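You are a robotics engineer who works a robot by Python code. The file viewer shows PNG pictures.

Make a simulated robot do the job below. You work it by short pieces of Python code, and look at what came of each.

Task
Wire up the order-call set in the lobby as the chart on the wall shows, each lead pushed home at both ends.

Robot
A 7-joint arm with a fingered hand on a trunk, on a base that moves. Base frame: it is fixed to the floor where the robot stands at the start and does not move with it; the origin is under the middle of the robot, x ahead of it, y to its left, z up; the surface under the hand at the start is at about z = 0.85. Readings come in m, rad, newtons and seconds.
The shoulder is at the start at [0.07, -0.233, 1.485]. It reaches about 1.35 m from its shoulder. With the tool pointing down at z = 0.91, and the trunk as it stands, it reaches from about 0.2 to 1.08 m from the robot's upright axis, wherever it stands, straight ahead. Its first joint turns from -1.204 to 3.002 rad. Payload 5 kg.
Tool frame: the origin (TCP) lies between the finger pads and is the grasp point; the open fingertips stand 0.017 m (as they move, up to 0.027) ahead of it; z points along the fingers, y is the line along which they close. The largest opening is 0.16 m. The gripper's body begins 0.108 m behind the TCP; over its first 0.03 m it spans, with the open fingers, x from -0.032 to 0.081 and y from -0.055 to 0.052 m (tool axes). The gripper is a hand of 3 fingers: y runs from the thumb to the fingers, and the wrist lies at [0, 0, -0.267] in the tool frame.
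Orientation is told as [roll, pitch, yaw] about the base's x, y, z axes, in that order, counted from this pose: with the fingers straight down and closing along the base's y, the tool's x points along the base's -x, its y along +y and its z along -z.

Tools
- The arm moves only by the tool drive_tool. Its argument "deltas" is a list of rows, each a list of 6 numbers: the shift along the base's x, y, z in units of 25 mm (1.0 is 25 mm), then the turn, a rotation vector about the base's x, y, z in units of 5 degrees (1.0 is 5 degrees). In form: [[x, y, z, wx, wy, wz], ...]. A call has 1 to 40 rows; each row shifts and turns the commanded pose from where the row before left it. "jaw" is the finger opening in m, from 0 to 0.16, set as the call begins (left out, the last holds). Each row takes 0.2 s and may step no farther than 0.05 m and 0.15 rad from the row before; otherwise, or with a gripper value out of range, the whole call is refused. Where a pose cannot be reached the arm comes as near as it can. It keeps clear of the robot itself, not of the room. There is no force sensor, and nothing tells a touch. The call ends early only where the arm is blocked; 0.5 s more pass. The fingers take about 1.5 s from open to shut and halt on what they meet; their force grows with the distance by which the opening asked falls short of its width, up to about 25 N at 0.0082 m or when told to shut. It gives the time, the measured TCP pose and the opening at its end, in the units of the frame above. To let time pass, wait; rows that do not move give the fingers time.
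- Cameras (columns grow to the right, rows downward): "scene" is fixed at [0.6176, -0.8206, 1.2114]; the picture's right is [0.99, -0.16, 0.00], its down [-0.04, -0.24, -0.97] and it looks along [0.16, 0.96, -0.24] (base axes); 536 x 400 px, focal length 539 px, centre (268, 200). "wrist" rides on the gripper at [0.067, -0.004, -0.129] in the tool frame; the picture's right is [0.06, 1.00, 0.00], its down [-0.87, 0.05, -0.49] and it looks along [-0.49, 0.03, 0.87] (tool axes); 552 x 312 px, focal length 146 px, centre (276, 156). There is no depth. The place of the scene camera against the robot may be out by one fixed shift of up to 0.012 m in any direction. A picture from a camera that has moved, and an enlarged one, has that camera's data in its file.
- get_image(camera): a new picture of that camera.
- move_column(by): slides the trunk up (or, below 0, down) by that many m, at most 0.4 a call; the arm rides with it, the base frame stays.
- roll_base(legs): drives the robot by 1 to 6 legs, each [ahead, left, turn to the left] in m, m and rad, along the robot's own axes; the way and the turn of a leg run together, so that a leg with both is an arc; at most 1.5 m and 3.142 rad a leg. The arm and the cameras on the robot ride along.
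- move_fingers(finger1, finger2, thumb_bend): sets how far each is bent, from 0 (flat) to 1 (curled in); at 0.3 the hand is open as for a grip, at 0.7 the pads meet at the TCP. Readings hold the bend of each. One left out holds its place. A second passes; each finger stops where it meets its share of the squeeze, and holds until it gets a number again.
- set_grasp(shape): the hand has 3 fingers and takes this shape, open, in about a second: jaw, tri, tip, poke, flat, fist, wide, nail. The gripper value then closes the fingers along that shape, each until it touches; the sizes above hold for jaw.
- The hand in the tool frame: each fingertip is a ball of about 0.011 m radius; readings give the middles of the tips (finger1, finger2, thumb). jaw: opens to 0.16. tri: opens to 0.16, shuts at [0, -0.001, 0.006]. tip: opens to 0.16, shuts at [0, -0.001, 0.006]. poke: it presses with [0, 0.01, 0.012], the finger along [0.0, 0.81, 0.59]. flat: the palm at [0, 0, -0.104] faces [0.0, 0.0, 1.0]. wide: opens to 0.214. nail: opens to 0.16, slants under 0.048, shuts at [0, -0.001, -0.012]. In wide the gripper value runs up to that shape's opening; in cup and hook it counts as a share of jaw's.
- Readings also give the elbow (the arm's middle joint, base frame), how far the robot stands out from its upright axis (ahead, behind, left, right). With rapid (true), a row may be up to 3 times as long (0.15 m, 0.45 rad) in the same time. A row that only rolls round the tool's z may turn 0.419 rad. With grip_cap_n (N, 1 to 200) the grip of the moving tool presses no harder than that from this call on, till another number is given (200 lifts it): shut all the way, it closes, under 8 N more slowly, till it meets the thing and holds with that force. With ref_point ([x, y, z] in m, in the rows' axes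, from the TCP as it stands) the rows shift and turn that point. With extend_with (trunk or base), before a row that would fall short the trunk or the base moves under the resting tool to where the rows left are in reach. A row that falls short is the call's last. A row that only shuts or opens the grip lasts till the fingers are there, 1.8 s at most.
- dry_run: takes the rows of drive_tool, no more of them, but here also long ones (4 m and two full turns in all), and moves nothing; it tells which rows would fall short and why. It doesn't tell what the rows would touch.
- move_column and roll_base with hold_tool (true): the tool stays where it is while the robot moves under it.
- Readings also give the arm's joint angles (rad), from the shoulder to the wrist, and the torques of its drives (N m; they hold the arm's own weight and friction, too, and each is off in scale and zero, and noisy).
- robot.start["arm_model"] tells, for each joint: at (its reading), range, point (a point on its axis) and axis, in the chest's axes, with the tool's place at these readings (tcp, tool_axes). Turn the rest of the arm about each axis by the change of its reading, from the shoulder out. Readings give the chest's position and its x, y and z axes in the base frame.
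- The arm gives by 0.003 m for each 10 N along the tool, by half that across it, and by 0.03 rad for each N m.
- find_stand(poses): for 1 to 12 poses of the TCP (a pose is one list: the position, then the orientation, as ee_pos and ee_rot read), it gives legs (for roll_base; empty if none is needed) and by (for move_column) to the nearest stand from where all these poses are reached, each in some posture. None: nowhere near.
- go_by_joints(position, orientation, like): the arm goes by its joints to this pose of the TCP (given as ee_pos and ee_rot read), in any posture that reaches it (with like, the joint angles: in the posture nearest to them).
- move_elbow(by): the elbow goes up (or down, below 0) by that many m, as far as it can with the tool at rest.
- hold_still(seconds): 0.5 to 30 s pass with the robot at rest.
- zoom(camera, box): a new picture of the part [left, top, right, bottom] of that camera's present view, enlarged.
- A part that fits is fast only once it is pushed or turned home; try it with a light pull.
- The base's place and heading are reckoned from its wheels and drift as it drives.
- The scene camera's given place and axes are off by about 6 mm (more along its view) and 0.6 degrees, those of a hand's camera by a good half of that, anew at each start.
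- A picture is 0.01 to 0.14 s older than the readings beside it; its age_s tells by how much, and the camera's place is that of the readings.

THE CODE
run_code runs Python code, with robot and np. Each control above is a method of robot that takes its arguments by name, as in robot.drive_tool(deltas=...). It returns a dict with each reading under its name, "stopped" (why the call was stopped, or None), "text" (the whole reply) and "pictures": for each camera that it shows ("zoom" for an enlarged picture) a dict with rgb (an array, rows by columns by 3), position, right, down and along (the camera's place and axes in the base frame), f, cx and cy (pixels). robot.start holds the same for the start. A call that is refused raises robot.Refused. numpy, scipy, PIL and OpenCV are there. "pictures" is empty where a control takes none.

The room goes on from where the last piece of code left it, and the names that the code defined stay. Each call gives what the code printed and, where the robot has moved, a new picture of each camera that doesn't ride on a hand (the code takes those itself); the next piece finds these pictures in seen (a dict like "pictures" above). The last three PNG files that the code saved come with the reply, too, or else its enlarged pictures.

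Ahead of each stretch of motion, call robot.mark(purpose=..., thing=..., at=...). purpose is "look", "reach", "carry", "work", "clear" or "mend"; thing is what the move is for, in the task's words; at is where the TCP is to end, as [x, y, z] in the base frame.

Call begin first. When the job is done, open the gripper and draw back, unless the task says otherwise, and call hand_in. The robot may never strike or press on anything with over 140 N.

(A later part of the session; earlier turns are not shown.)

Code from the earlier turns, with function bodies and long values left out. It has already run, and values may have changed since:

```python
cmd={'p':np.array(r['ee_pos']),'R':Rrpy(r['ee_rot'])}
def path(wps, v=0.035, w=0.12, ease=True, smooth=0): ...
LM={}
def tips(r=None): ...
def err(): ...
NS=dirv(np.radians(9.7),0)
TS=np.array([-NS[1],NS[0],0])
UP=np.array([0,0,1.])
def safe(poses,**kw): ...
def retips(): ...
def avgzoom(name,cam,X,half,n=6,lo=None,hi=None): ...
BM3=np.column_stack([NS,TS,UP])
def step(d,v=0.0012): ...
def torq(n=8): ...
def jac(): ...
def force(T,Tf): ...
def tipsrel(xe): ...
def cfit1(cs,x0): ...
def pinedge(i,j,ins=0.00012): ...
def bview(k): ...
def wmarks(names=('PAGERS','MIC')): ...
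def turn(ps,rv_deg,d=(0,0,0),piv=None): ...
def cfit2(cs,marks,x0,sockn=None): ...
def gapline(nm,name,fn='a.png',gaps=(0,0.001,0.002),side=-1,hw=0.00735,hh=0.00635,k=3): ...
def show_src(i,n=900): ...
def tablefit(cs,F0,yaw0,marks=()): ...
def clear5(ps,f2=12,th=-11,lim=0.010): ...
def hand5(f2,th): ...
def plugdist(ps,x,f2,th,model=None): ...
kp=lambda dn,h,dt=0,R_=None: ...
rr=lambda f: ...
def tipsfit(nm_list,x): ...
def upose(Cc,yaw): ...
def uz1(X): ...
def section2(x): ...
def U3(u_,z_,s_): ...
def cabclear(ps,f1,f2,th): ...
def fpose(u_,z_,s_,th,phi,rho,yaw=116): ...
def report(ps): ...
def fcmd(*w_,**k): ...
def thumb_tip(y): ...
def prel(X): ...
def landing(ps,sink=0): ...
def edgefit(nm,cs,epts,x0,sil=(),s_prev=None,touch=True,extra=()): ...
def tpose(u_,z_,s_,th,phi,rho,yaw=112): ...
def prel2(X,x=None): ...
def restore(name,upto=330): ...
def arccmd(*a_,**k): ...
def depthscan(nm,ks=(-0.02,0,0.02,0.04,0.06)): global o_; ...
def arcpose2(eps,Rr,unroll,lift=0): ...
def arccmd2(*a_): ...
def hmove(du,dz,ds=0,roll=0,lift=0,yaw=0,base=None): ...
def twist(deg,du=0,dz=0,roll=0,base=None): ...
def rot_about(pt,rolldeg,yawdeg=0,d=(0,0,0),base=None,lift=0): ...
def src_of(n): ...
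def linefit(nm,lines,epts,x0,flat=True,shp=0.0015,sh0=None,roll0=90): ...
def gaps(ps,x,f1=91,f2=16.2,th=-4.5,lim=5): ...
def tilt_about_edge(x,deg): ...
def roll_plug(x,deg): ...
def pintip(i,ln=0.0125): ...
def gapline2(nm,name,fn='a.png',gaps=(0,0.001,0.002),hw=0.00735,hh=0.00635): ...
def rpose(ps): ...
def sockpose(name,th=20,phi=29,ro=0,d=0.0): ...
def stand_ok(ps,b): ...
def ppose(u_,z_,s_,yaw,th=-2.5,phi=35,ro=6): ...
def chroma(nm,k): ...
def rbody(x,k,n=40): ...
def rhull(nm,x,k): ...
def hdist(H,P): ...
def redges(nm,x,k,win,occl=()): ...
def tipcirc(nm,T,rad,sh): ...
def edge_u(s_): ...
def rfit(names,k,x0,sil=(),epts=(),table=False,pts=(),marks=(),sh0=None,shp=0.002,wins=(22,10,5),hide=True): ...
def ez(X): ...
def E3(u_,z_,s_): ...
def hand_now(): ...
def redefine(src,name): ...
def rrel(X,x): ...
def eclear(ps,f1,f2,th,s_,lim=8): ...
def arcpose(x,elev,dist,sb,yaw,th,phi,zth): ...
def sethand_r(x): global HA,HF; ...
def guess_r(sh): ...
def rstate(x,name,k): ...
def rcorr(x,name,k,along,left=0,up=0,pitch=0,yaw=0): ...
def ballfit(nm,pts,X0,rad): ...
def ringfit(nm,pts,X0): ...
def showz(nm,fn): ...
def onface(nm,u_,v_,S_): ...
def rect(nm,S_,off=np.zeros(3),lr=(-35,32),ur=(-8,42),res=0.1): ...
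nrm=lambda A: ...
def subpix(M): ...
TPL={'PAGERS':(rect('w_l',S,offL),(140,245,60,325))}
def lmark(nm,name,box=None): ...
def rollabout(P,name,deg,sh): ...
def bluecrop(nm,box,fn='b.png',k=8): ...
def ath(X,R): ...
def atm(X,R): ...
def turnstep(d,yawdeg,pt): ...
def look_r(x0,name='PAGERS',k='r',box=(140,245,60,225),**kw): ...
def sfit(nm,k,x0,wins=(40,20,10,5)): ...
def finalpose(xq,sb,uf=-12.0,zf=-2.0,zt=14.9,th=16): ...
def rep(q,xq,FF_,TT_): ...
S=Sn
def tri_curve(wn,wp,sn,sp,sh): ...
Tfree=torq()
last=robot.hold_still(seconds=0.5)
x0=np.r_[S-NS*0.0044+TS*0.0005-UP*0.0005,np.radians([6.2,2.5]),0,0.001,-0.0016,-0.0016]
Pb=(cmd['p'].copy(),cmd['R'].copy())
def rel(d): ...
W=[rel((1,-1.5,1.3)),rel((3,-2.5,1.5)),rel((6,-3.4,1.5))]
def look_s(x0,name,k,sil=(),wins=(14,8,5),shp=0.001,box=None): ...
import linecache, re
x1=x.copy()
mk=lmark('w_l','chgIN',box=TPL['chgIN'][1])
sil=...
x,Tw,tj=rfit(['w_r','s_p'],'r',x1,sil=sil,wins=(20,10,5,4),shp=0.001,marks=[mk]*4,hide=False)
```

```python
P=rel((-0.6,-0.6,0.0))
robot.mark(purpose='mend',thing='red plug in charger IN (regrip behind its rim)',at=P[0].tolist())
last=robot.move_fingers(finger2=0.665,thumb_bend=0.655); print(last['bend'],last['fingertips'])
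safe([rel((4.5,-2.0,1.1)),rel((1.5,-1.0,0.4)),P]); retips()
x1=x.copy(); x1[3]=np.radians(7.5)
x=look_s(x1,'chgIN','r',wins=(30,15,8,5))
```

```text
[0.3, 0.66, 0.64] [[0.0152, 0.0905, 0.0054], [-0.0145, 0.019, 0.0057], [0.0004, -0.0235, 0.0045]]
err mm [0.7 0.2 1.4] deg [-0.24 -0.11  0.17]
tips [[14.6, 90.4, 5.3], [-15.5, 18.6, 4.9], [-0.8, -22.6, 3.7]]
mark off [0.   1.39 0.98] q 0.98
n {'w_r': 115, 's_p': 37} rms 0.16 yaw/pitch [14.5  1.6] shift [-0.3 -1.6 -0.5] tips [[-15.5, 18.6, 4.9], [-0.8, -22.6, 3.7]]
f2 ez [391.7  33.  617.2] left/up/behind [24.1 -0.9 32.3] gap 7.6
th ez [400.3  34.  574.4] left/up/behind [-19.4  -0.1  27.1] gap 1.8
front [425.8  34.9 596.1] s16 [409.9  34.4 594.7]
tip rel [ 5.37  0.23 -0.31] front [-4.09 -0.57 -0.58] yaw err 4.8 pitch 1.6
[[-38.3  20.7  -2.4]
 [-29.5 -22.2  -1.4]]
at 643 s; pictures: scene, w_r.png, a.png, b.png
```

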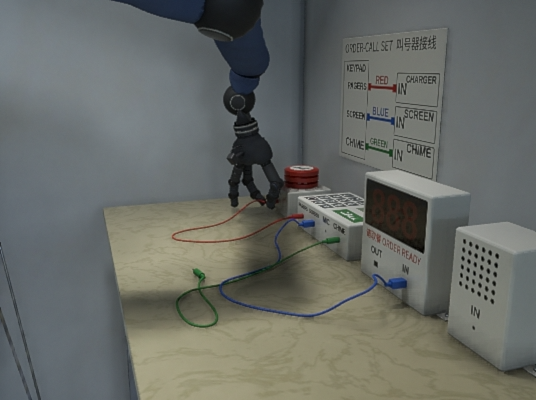

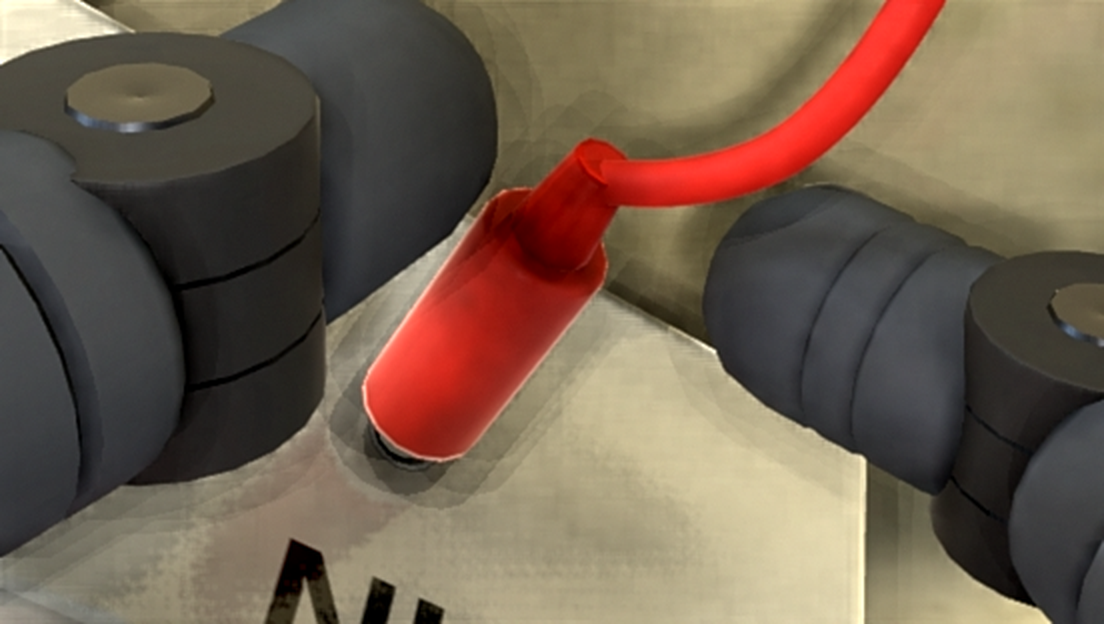

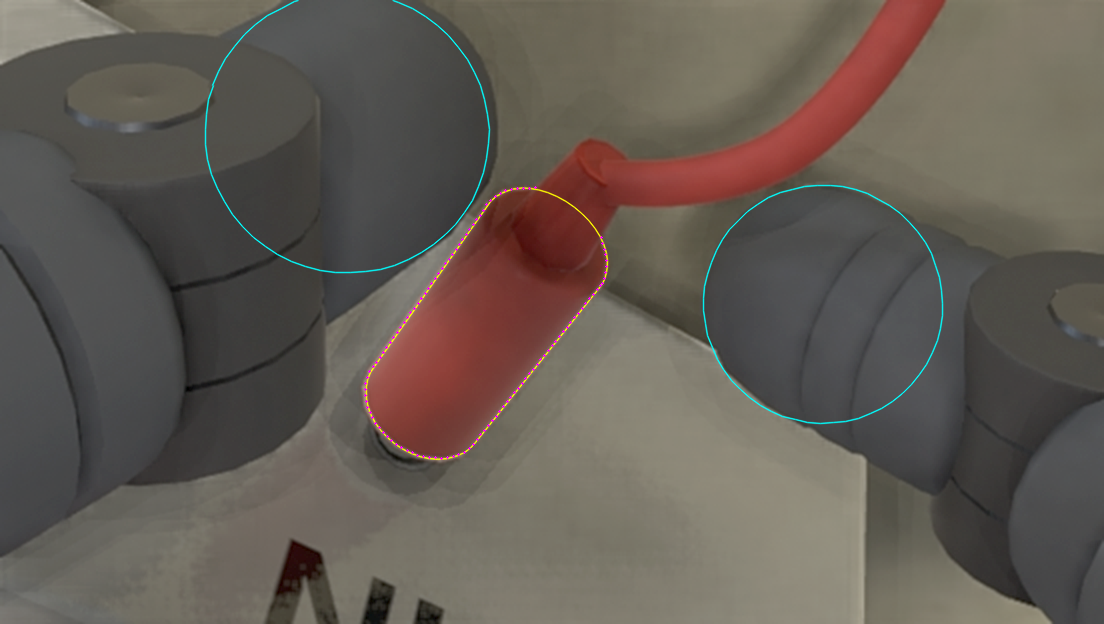

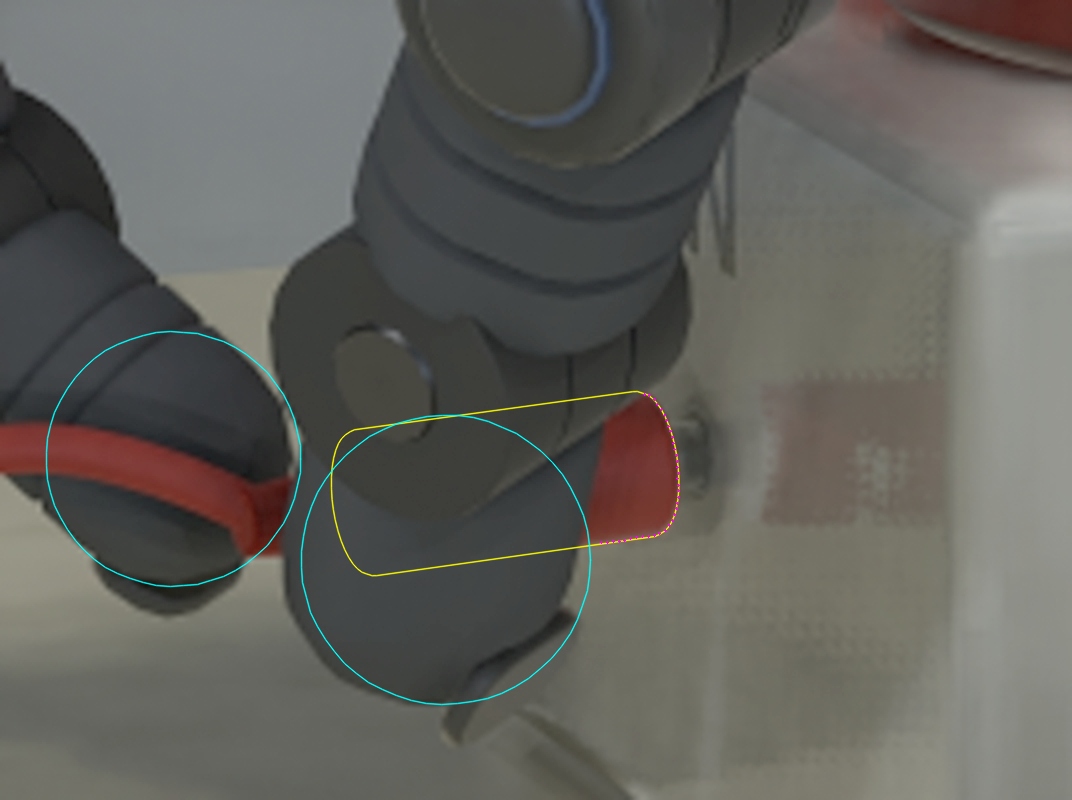

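```python
P=step((-0.6,-3.4,0.3))
robot.mark(purpose='reach',thing='red plug in charger IN (behind its rim)',at=P[0].tolist())
safe(path([P],v=0.002))
last=robot.move_fingers(finger2=0.715,thumb_bend=0.73); print(last['bend'],last['fingertips']); retips()
J=jac(); Tfree=torq()
x=look_s(x,'chgIN','r',wins=(14,8,5),shp=0.0006)
```

```text
err mm [1.4 0.2 0.8] deg [-0.24 -0.11  0.17]
[0.3, 0.69, 0.7] [[0.0152, 0.0905, 0.0054], [-0.0149, 0.0131, 0.0072], [0.0005, -0.0044, 0.004]]
tips [[14.6, 90.4, 5.4], [-15.7, 12.6, 5.9], [-0.8, -5.4, 1.8]]
mark off [-0.    2.09 -0.19] q 0.98
n {'w_r': 36, 's_p': 95} rms 0.32 yaw/pitch [8.9 5.2] shift [ 0.6 -1.9 -0.1] tips [[-15.7, 12.6, 5.9], [-0.8, -5.4, 1.8]]
f2 ez [394.6  33.5 608.2] left/up/behind [11.3  1.6 31.1] gap -5.1
th ez [390.6  35.4 584.9] left/up/behind [-12.    3.8  34.5] gap -5.0
front [425.5  34.7 596.6] s16 [409.6  33.3 596.7]
tip rel [ 5.09 -0.19  0.13] front [-4.37 -0.06 -0.74] yaw err -0.8 pitch 5.2
[[-35.4  11.7  -2. ]
 [-39.3 -11.6  -0.1]]
at 645 s; pictures: scene, w_r.png, a.png, b.png
```

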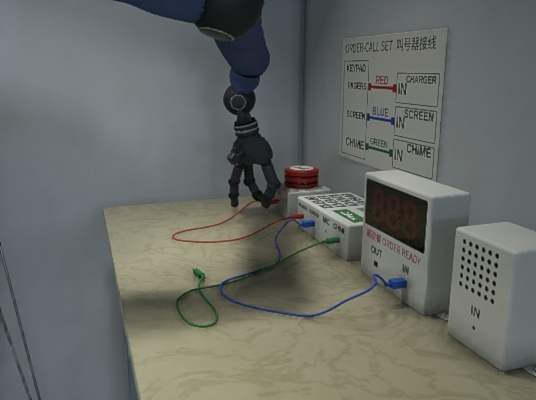

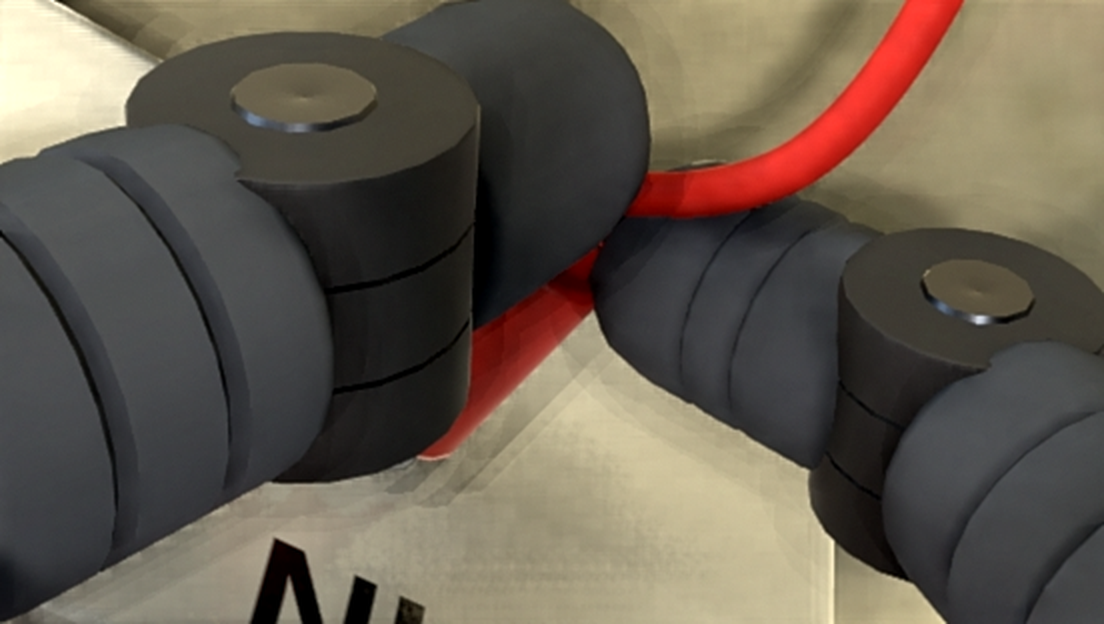

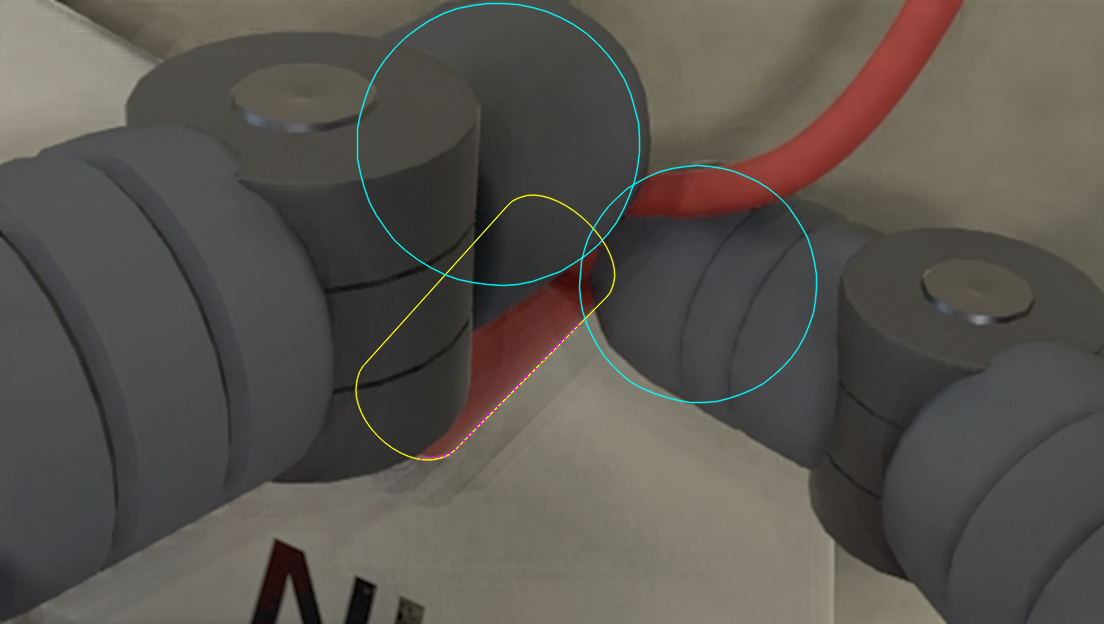

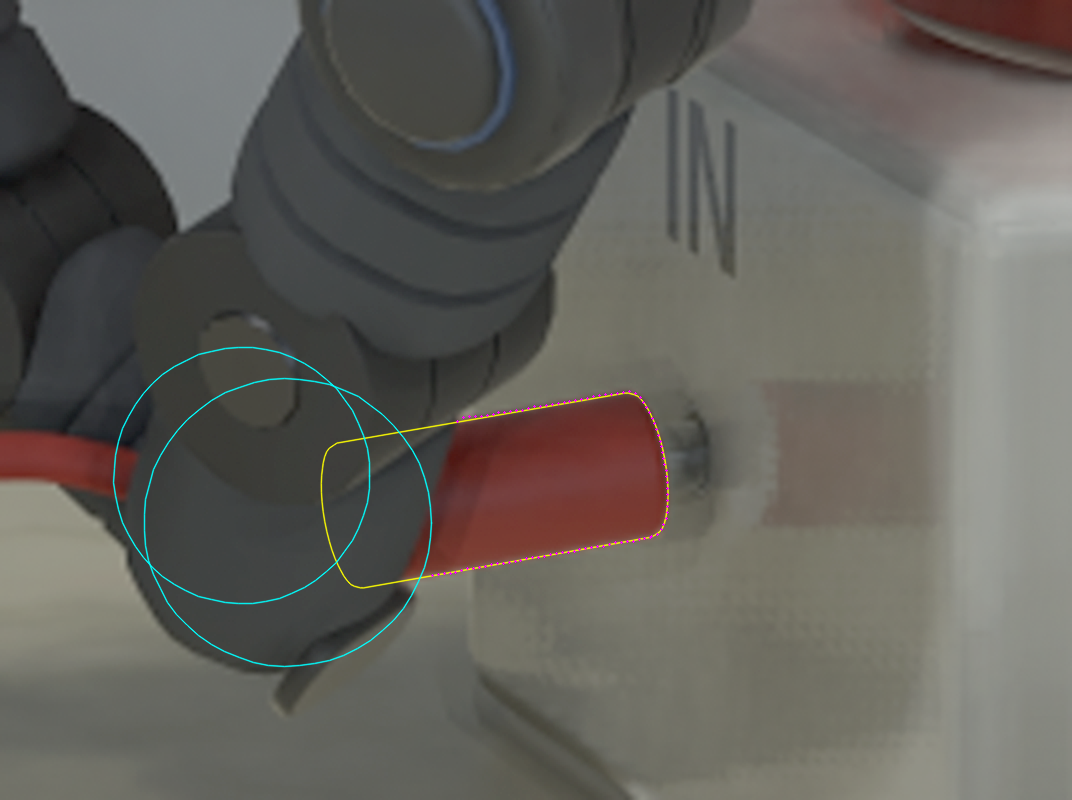

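```python
Pb=(cmd['p'].copy(),cmd['R'].copy())
robot.mark(purpose='work',thing='red plug, pushed home in charger IN',at=rel((9,-1,3.2))[0].tolist())
safe([rel((0.2,0,1.2)),rel((0.8,-0.1,2.6)),rel((2.0,-0.3,3.2))]); retips(); print(last['bend'],force(torq(),Tfree))
x1=x.copy(); x1[4]=np.radians(2)
x=look_s(x1,'chgIN','r',wins=(20,10,5),shp=0.0006)
```

```text
err mm [-2.4  0.5  1.5] deg [-0.15  0.05  0.27]
tips [[14.7, 90.4, 5.4], [-15.6, 11.5, 6.0], [-0.7, -6.4, 0.8]]
[0.3, 0.69, 0.73] (array([ 4.8, -0.9,  0.8]), array([0.9, 0.7, 1.7]))
mark off [-0.    2.11  0.93] q 0.97
n {'w_r': 30, 's_p': 96} rms 0.38 yaw/pitch [9.  0.9] shift [ 0.3 -2.1 -0.9] tips [[-15.6, 11.5, 6.0], [-0.7, -6.4, 0.8]]
f2 ez [393.8  36.8 607.4] left/up/behind [10.5  2.  31.9] gap -5.8
th ez [389.5  39.7 584. ] left/up/behind [-12.9   5.   35.7] gap -3.8
front [425.5  35.3 596.6] s16 [409.5  35.1 596.7]
tip rel [ 5.08 -0.14  0.02] front [-4.41 -0.03 -0.14] yaw err -0.7 pitch 0.9
[[-36.2  10.8   1.4]
 [-40.4 -12.5   4.2]]
at 646 s; pictures: scene, w_r.png, a.png, b.png
```

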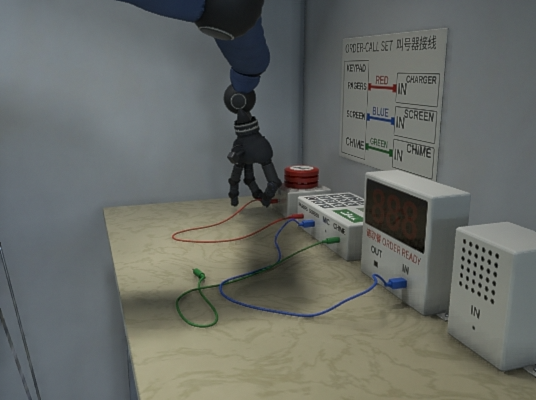

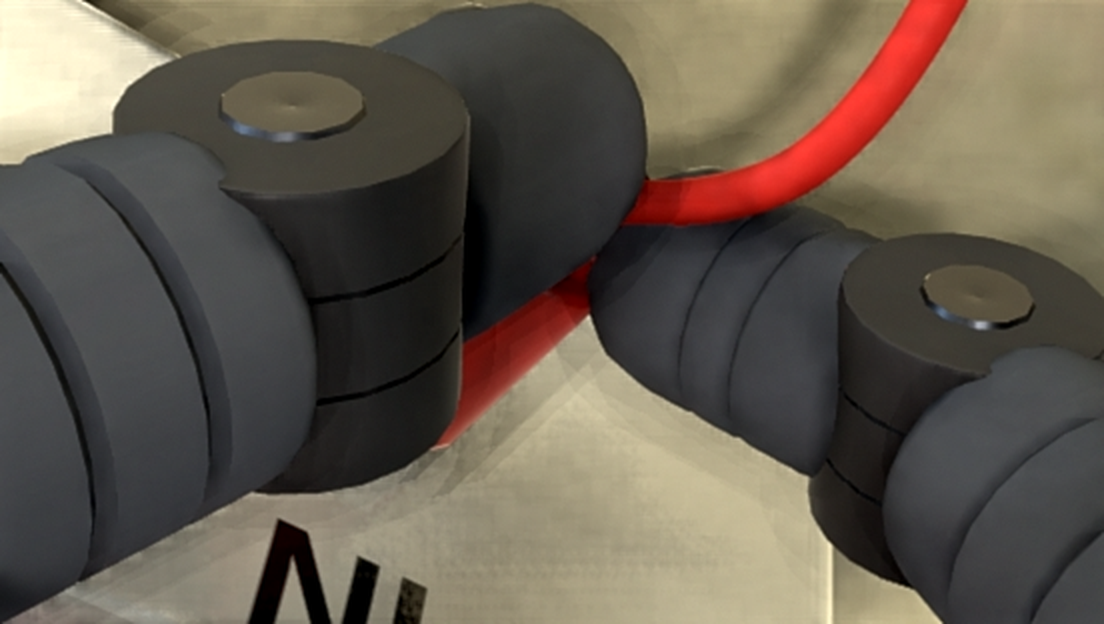

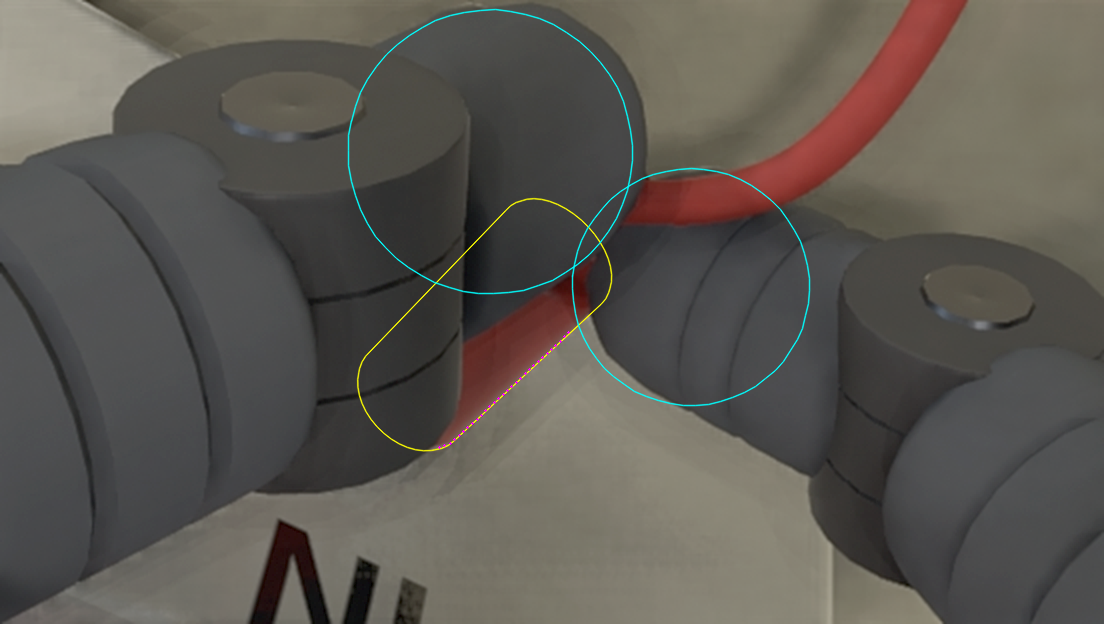

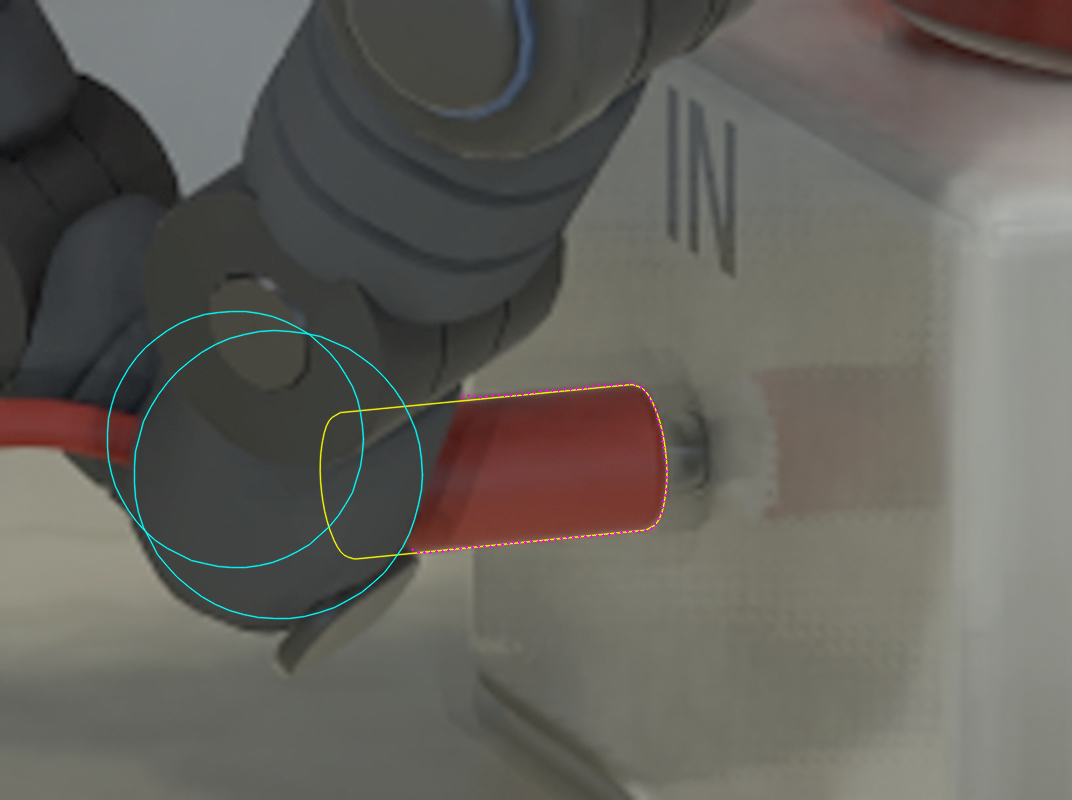

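```python
safe([rel((4.5,-0.5,3.2)),rel((7.5,-0.8,3.2)),rel((9.0,-1.0,3.2))]); retips(); print(last['bend'],force(torq(),Tfree))
x1=x.copy(); x1[:3]+=NS*0.002
x=look_s(x1,'chgIN','r',wins=(40,20,10,5),shp=0.0006)
```

```text
err mm [-2.8  0.3  1.3] deg [-0.39  0.22  0.49]
tips [[14.7, 90.4, 5.4], [-15.7, 7.7, 3.0], [-0.8, -11.4, 3.7]]
[0.3, 0.7, 0.7] (array([10.3, -0.5, -1. ]), array([0.9, 0.7, 1.7]))
mark off [0.   1.29 0.62] q 0.95
n {'w_r': 18, 's_p': 73} rms 0.56 yaw/pitch [-28.4  16.7] shift [ 0.2 -1.3 -0.6] tips [[-15.7, 7.7, 3.0], [-0.8, -11.4, 3.7]]
f2 ez [400.9  40.4 603.7] left/up/behind [-9.6 12.7 25.8] gap -0.6
th ez [398.6  37.8 579.7] left/up/behind [-29.8   6.4  13.9] gap 12.9
front [429.   35.6 593.8] s16 [417.   31.1 603.2]
tip rel [ 6.34 -8.44  2.9 ] front [-0.82 -2.82  0.17] yaw err -38.1 pitch 16.7
[[-29.    7.1   5. ]
 [-31.1 -16.9   2.3]]
at 647 s; pictures: scene, w_r.png, a.png, b.png
```

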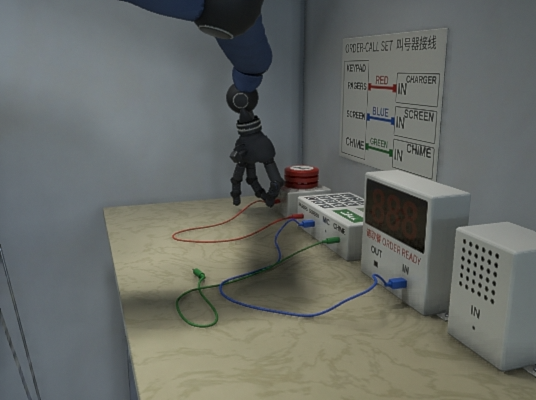

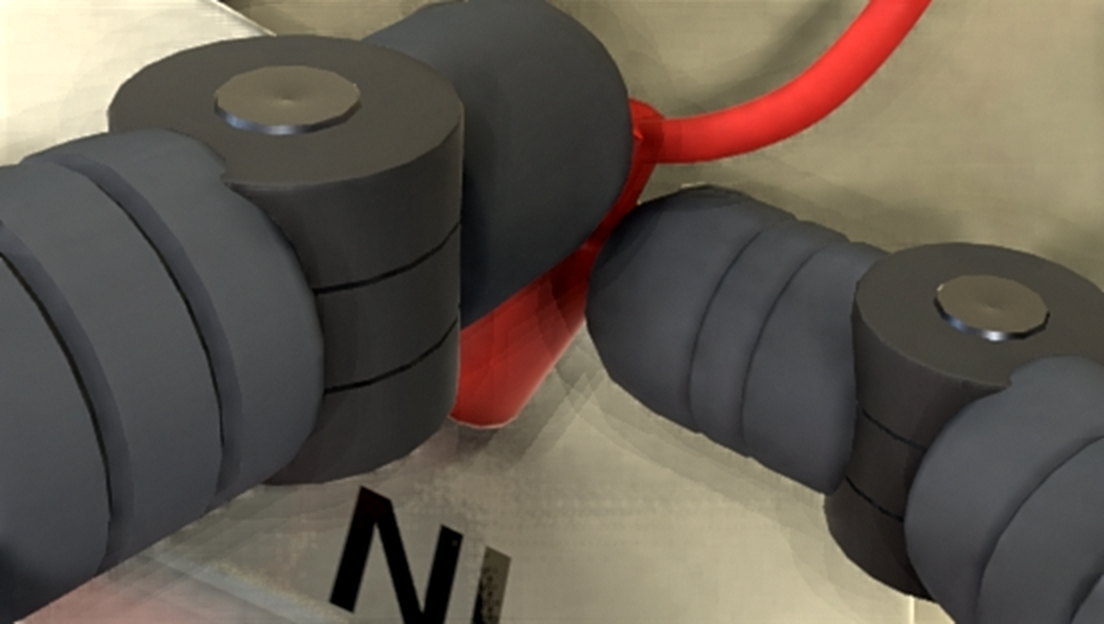

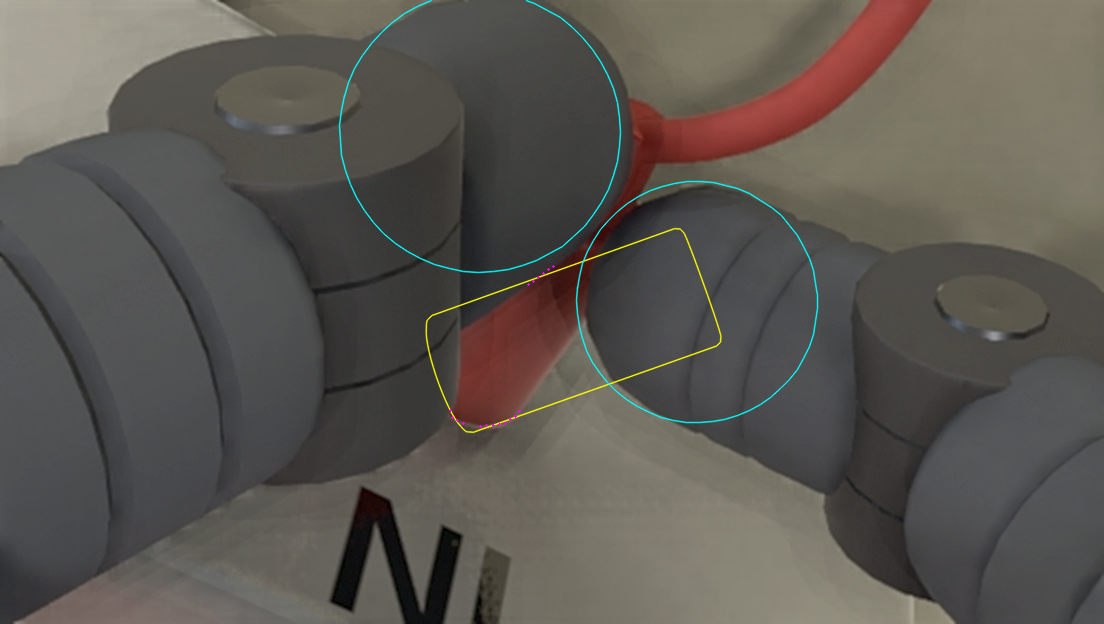

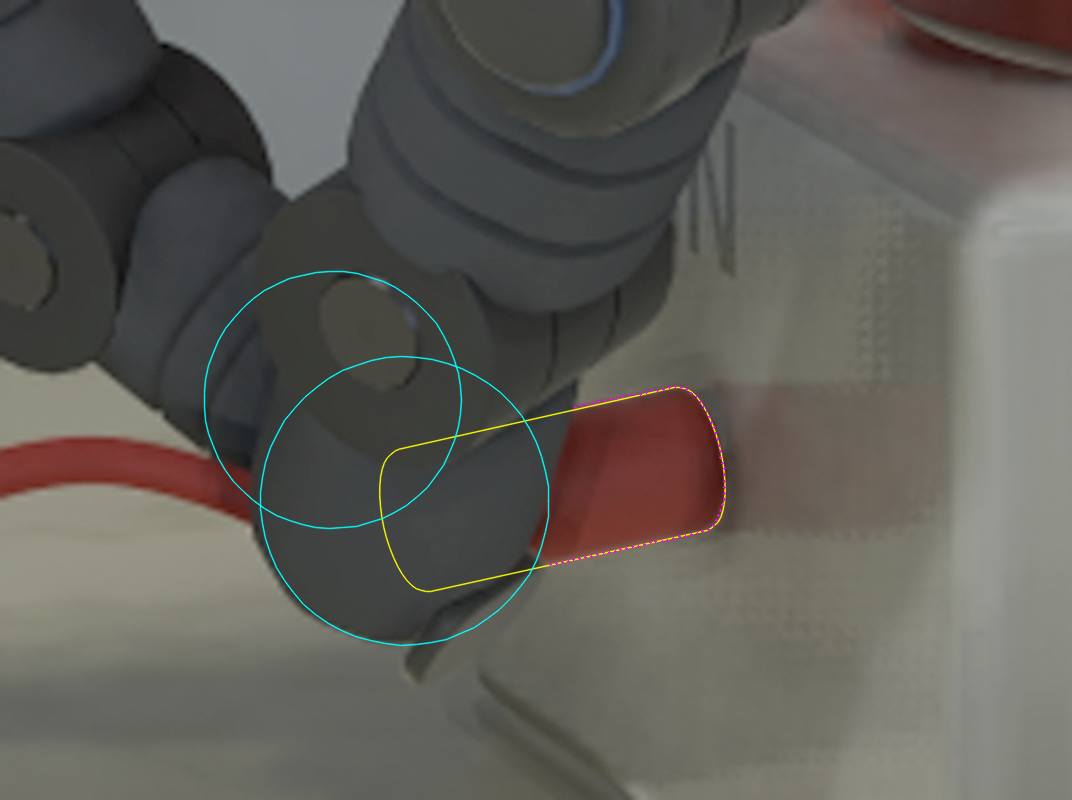

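```python
x1=np.r_[S-NS*0.0003-TS*0.0012-UP*0.0006,np.radians([9.7+7,5]),0,0.0003,-0.0018,-0.0008]
mk=lmark('w_l','chgIN',box=TPL['chgIN'][1])
sil=[('w_r',2,633,140),('w_r',2,618,70),('w_r',2,570,15),('w_r',1,588,300),('w_r',1,600,358),('s_p',2,400,645),('s_p',2,320,620),('s_p',2,270,570),('s_p',2,250,500)]
x,Tw,tj=rfit(['w_r','s_p'],'r',x1,sil=sil,wins=(10,6,4),shp=0.0006,marks=[mk]*4)
rstate(x,'chgIN','r'); print(((Tw-S)@BM3*1000).round(1))
```

```text
mark off [0.   1.29 0.62] q 0.95
n {'w_r': 30, 's_p': 73} rms 0.43 yaw/pitch [15.9  5.3] shift [ 0.2 -1.3 -0.6] tips [[-15.7, 8.6, 2.9], [-0.8, -10.3, 3.8]]
f2 ez [400.4  40.5 604.4] left/up/behind [11.6  8.1 27.4] gap -2.3
th ez [398.1  37.6 580.6] left/up/behind [-11.8   5.6  32.5] gap -4.5
front [429.6  35.  596. ] s16 [413.8  33.5 594.2]
tip rel [9.11 0.39 0.38] front [-0.3  -0.64 -0.49] yaw err 6.2 pitch 5.3
[[-29.5   7.9   5. ]
 [-31.7 -16.    2.2]]
at 647 s; pictures: a.png, b.png
```

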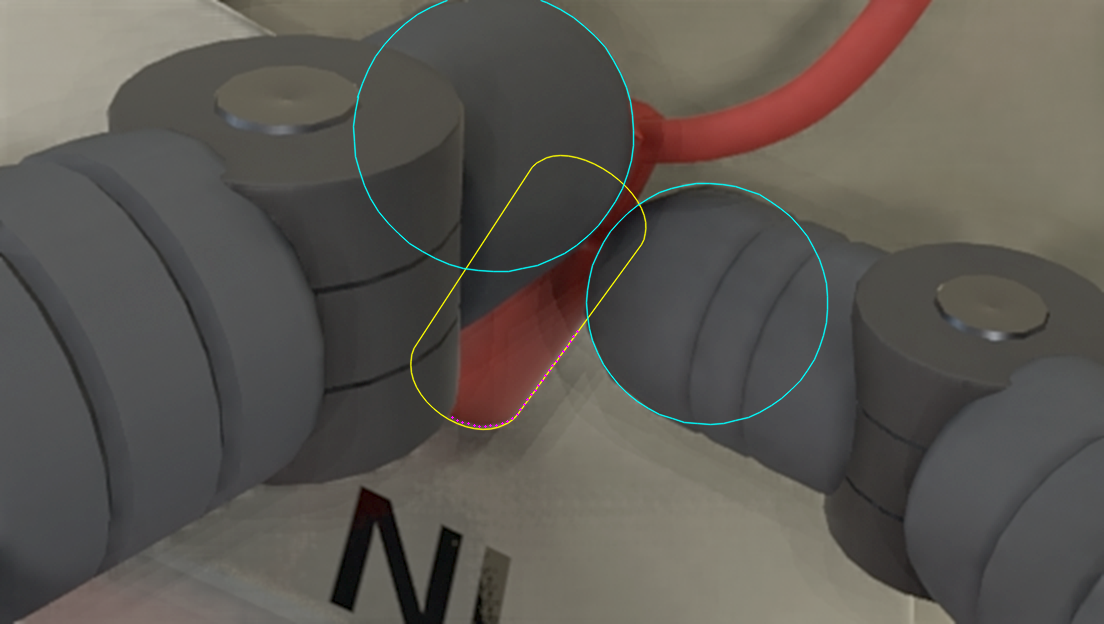

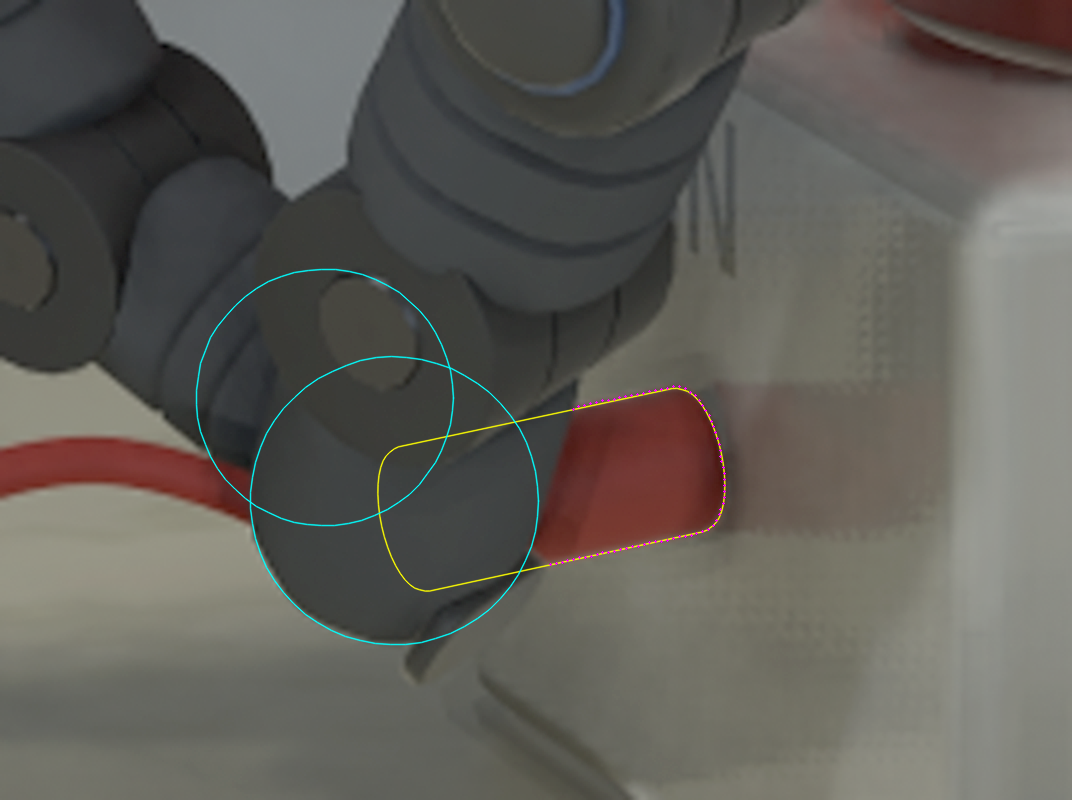

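```python
safe([rel((9.2,0.6,4.0)),rel((9.5,2.4,5.0)),rel((9.8,3.0,5.4))]); retips(); print(last['bend'],force(torq(),Tfree))
x1=np.r_[S+NS*0.0002,np.radians([9.7+1,1.5]),0,0.0003,-0.0015,-0.0008]
x=look_s(x1,'chgIN','r',wins=(20,10,5),shp=0.0006)
```

```text
err mm [ 0.4 -0.7  3.4] deg [-0.24 -0.03  0.13]
tips [[14.9, 90.4, 5.4], [-15.6, 12.7, 6.0], [-0.6, -3.4, -2.2]]
[0.3, 0.68, 0.73] (array([ 1.8,  1.9, -3.5]), array([0.9, 0.7, 1.7]))
mark off [-0.    1.44  1.21] q 0.76
n {'w_r': 5, 's_p': 111} rms 0.24 yaw/pitch [5.4 8.8] shift [ 0.1 -1.5 -1. ] tips [[-15.6, 12.7, 6.0], [-0.6, -3.4, -2.2]]
f2 ez [404.1  40.5 608.9] left/up/behind [10.2  9.7 25.3] gap -2.4
th ez [397.9  46.1 586.9] left/up/behind [-12.1  16.   28.8] gap 2.5
front [429.7  34.7 596.7] s16 [413.9  32.3 597.9]
tip rel [ 9.11 -0.6   0.73] front [-0.25  0.1  -0.73] yaw err -4.3 pitch 8.8
[[-25.9  12.3   5. ]
 [-32.   -9.7  10.7]]
at 648 s; pictures: scene, w_r.png, a.png, b.png
```

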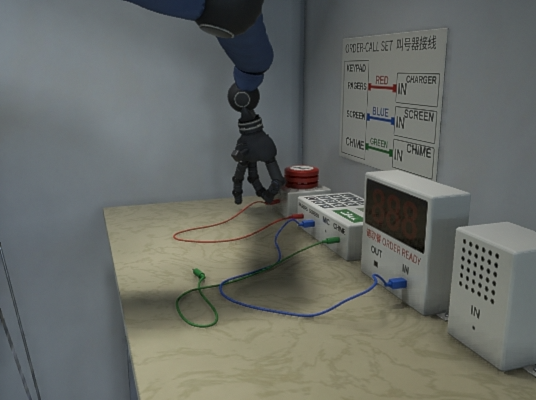

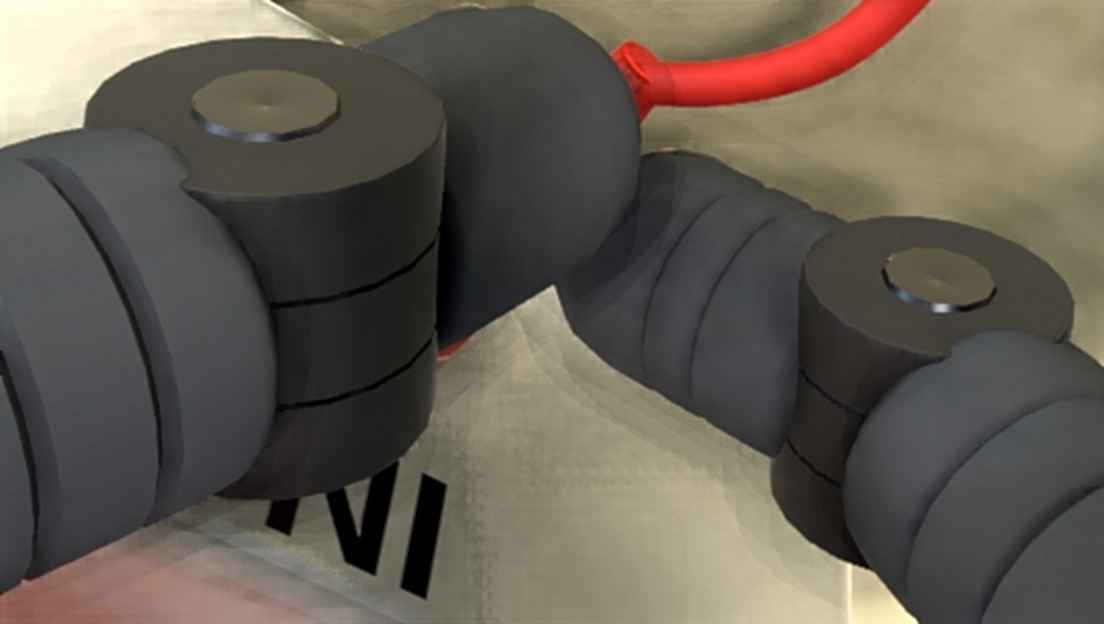

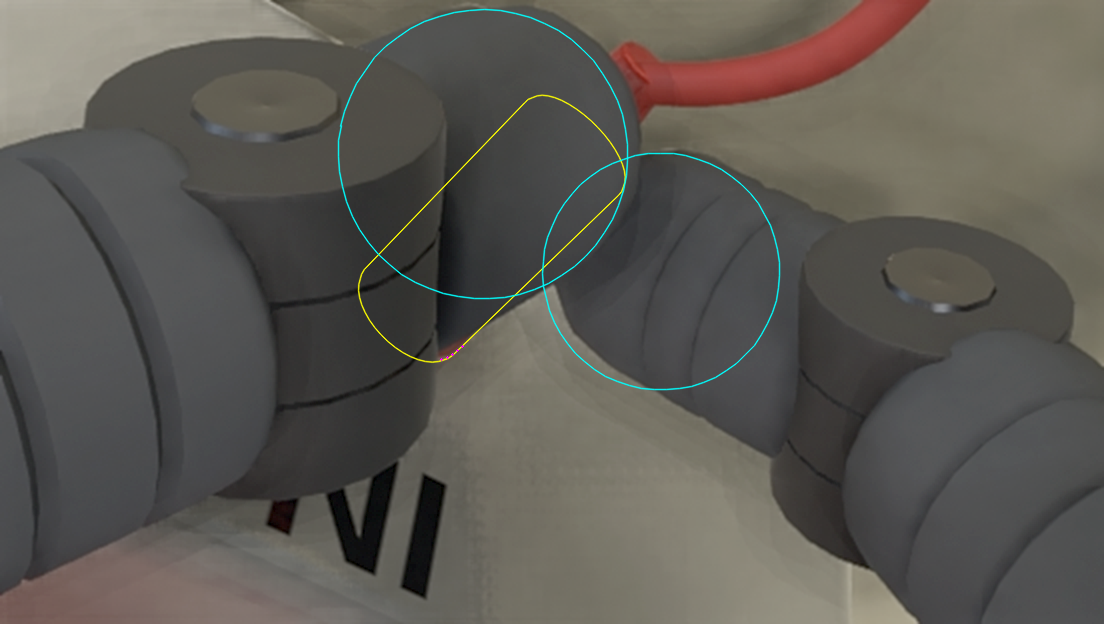

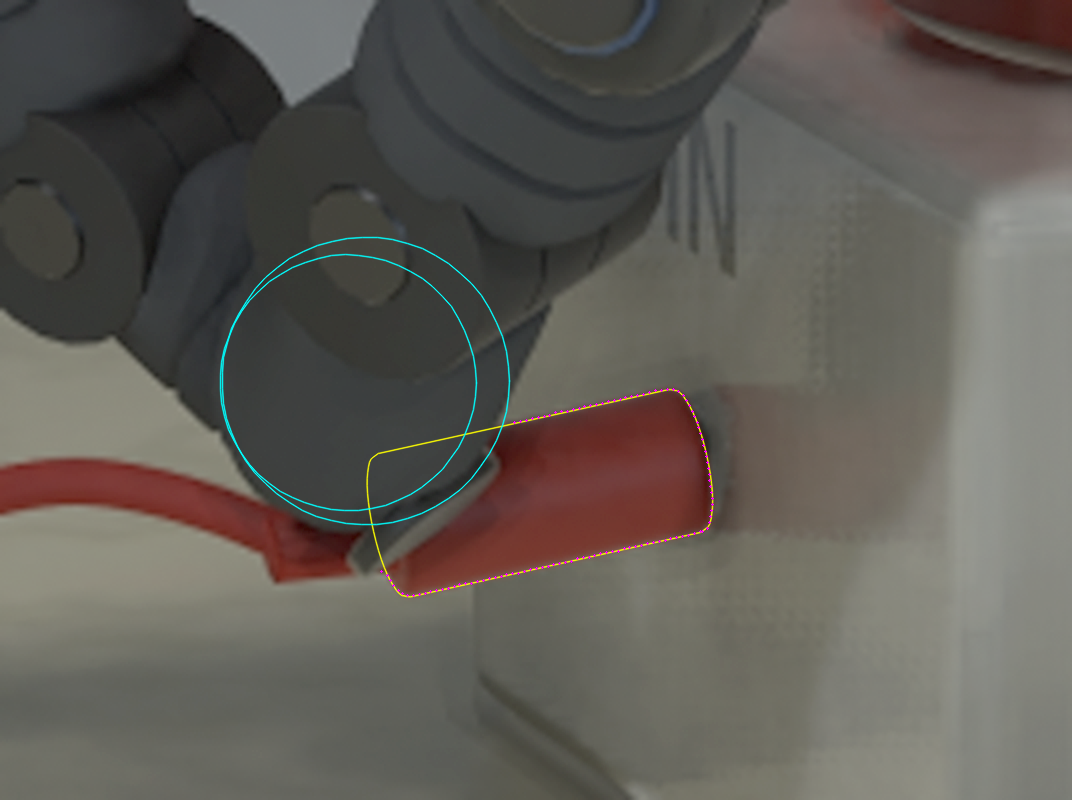

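```python
P=rel((8.0,2.0,-0.3))
robot.mark(purpose='mend',thing='red plug in charger IN (let its tail come back, regrip to seat it)',at=P[0].tolist())
last=robot.move_fingers(finger2=0.655,thumb_bend=0.645); print(last['bend'],last['fingertips']); retips()
print(force(torq(),Tfree),err()*1000)
x1=np.r_[S-NS*0.0002,np.radians([9.7-1,3]),0,0.0003,-0.0015,-0.0008]
x=look_s(x1,'chgIN','r',wins=(30,15,8,5),shp=0.001)
```

```text
[0.3, 0.65, 0.64] [[0.0152, 0.0905, 0.0054], [-0.0147, 0.021, 0.0061], [0.0006, -0.024, 0.0045]]
tips [[14.9, 90.4, 5.4], [-15.6, 20.6, 5.0], [-0.8, -24.5, 2.7]]
(array([ 1.2,  0.4, -2.8]), array([0.9, 0.7, 1.7])) [0.5505 0.0598 1.2694]
mark off [-0.    1.81  2.06] q 0.97
n {'w_r': 116, 's_p': 16} rms 0.23 yaw/pitch [9.4 2.9] shift [ 0.4 -1.7 -2.2] tips [[-15.6, 20.6, 5.0], [-0.8, -24.5, 2.7]]
f2 ez [400.4  38.5 617.9] left/up/behind [21.   5.4 29.3] gap 5.2
th ez [410.7  40.9 571.7] left/up/behind [-25.3   7.4  18.5] gap 8.7
front [429.7  34.5 596.9] s16 [413.8  33.7 596.9]
tip rel [ 9.32  0.19 -0.51] front [-0.17  0.23 -0.98] yaw err -0.3 pitch 2.9
[[-29.6  21.4   3. ]
 [-19.1 -24.9   5.4]]
at 649 s; pictures: scene, w_r.png, a.png, b.png
```

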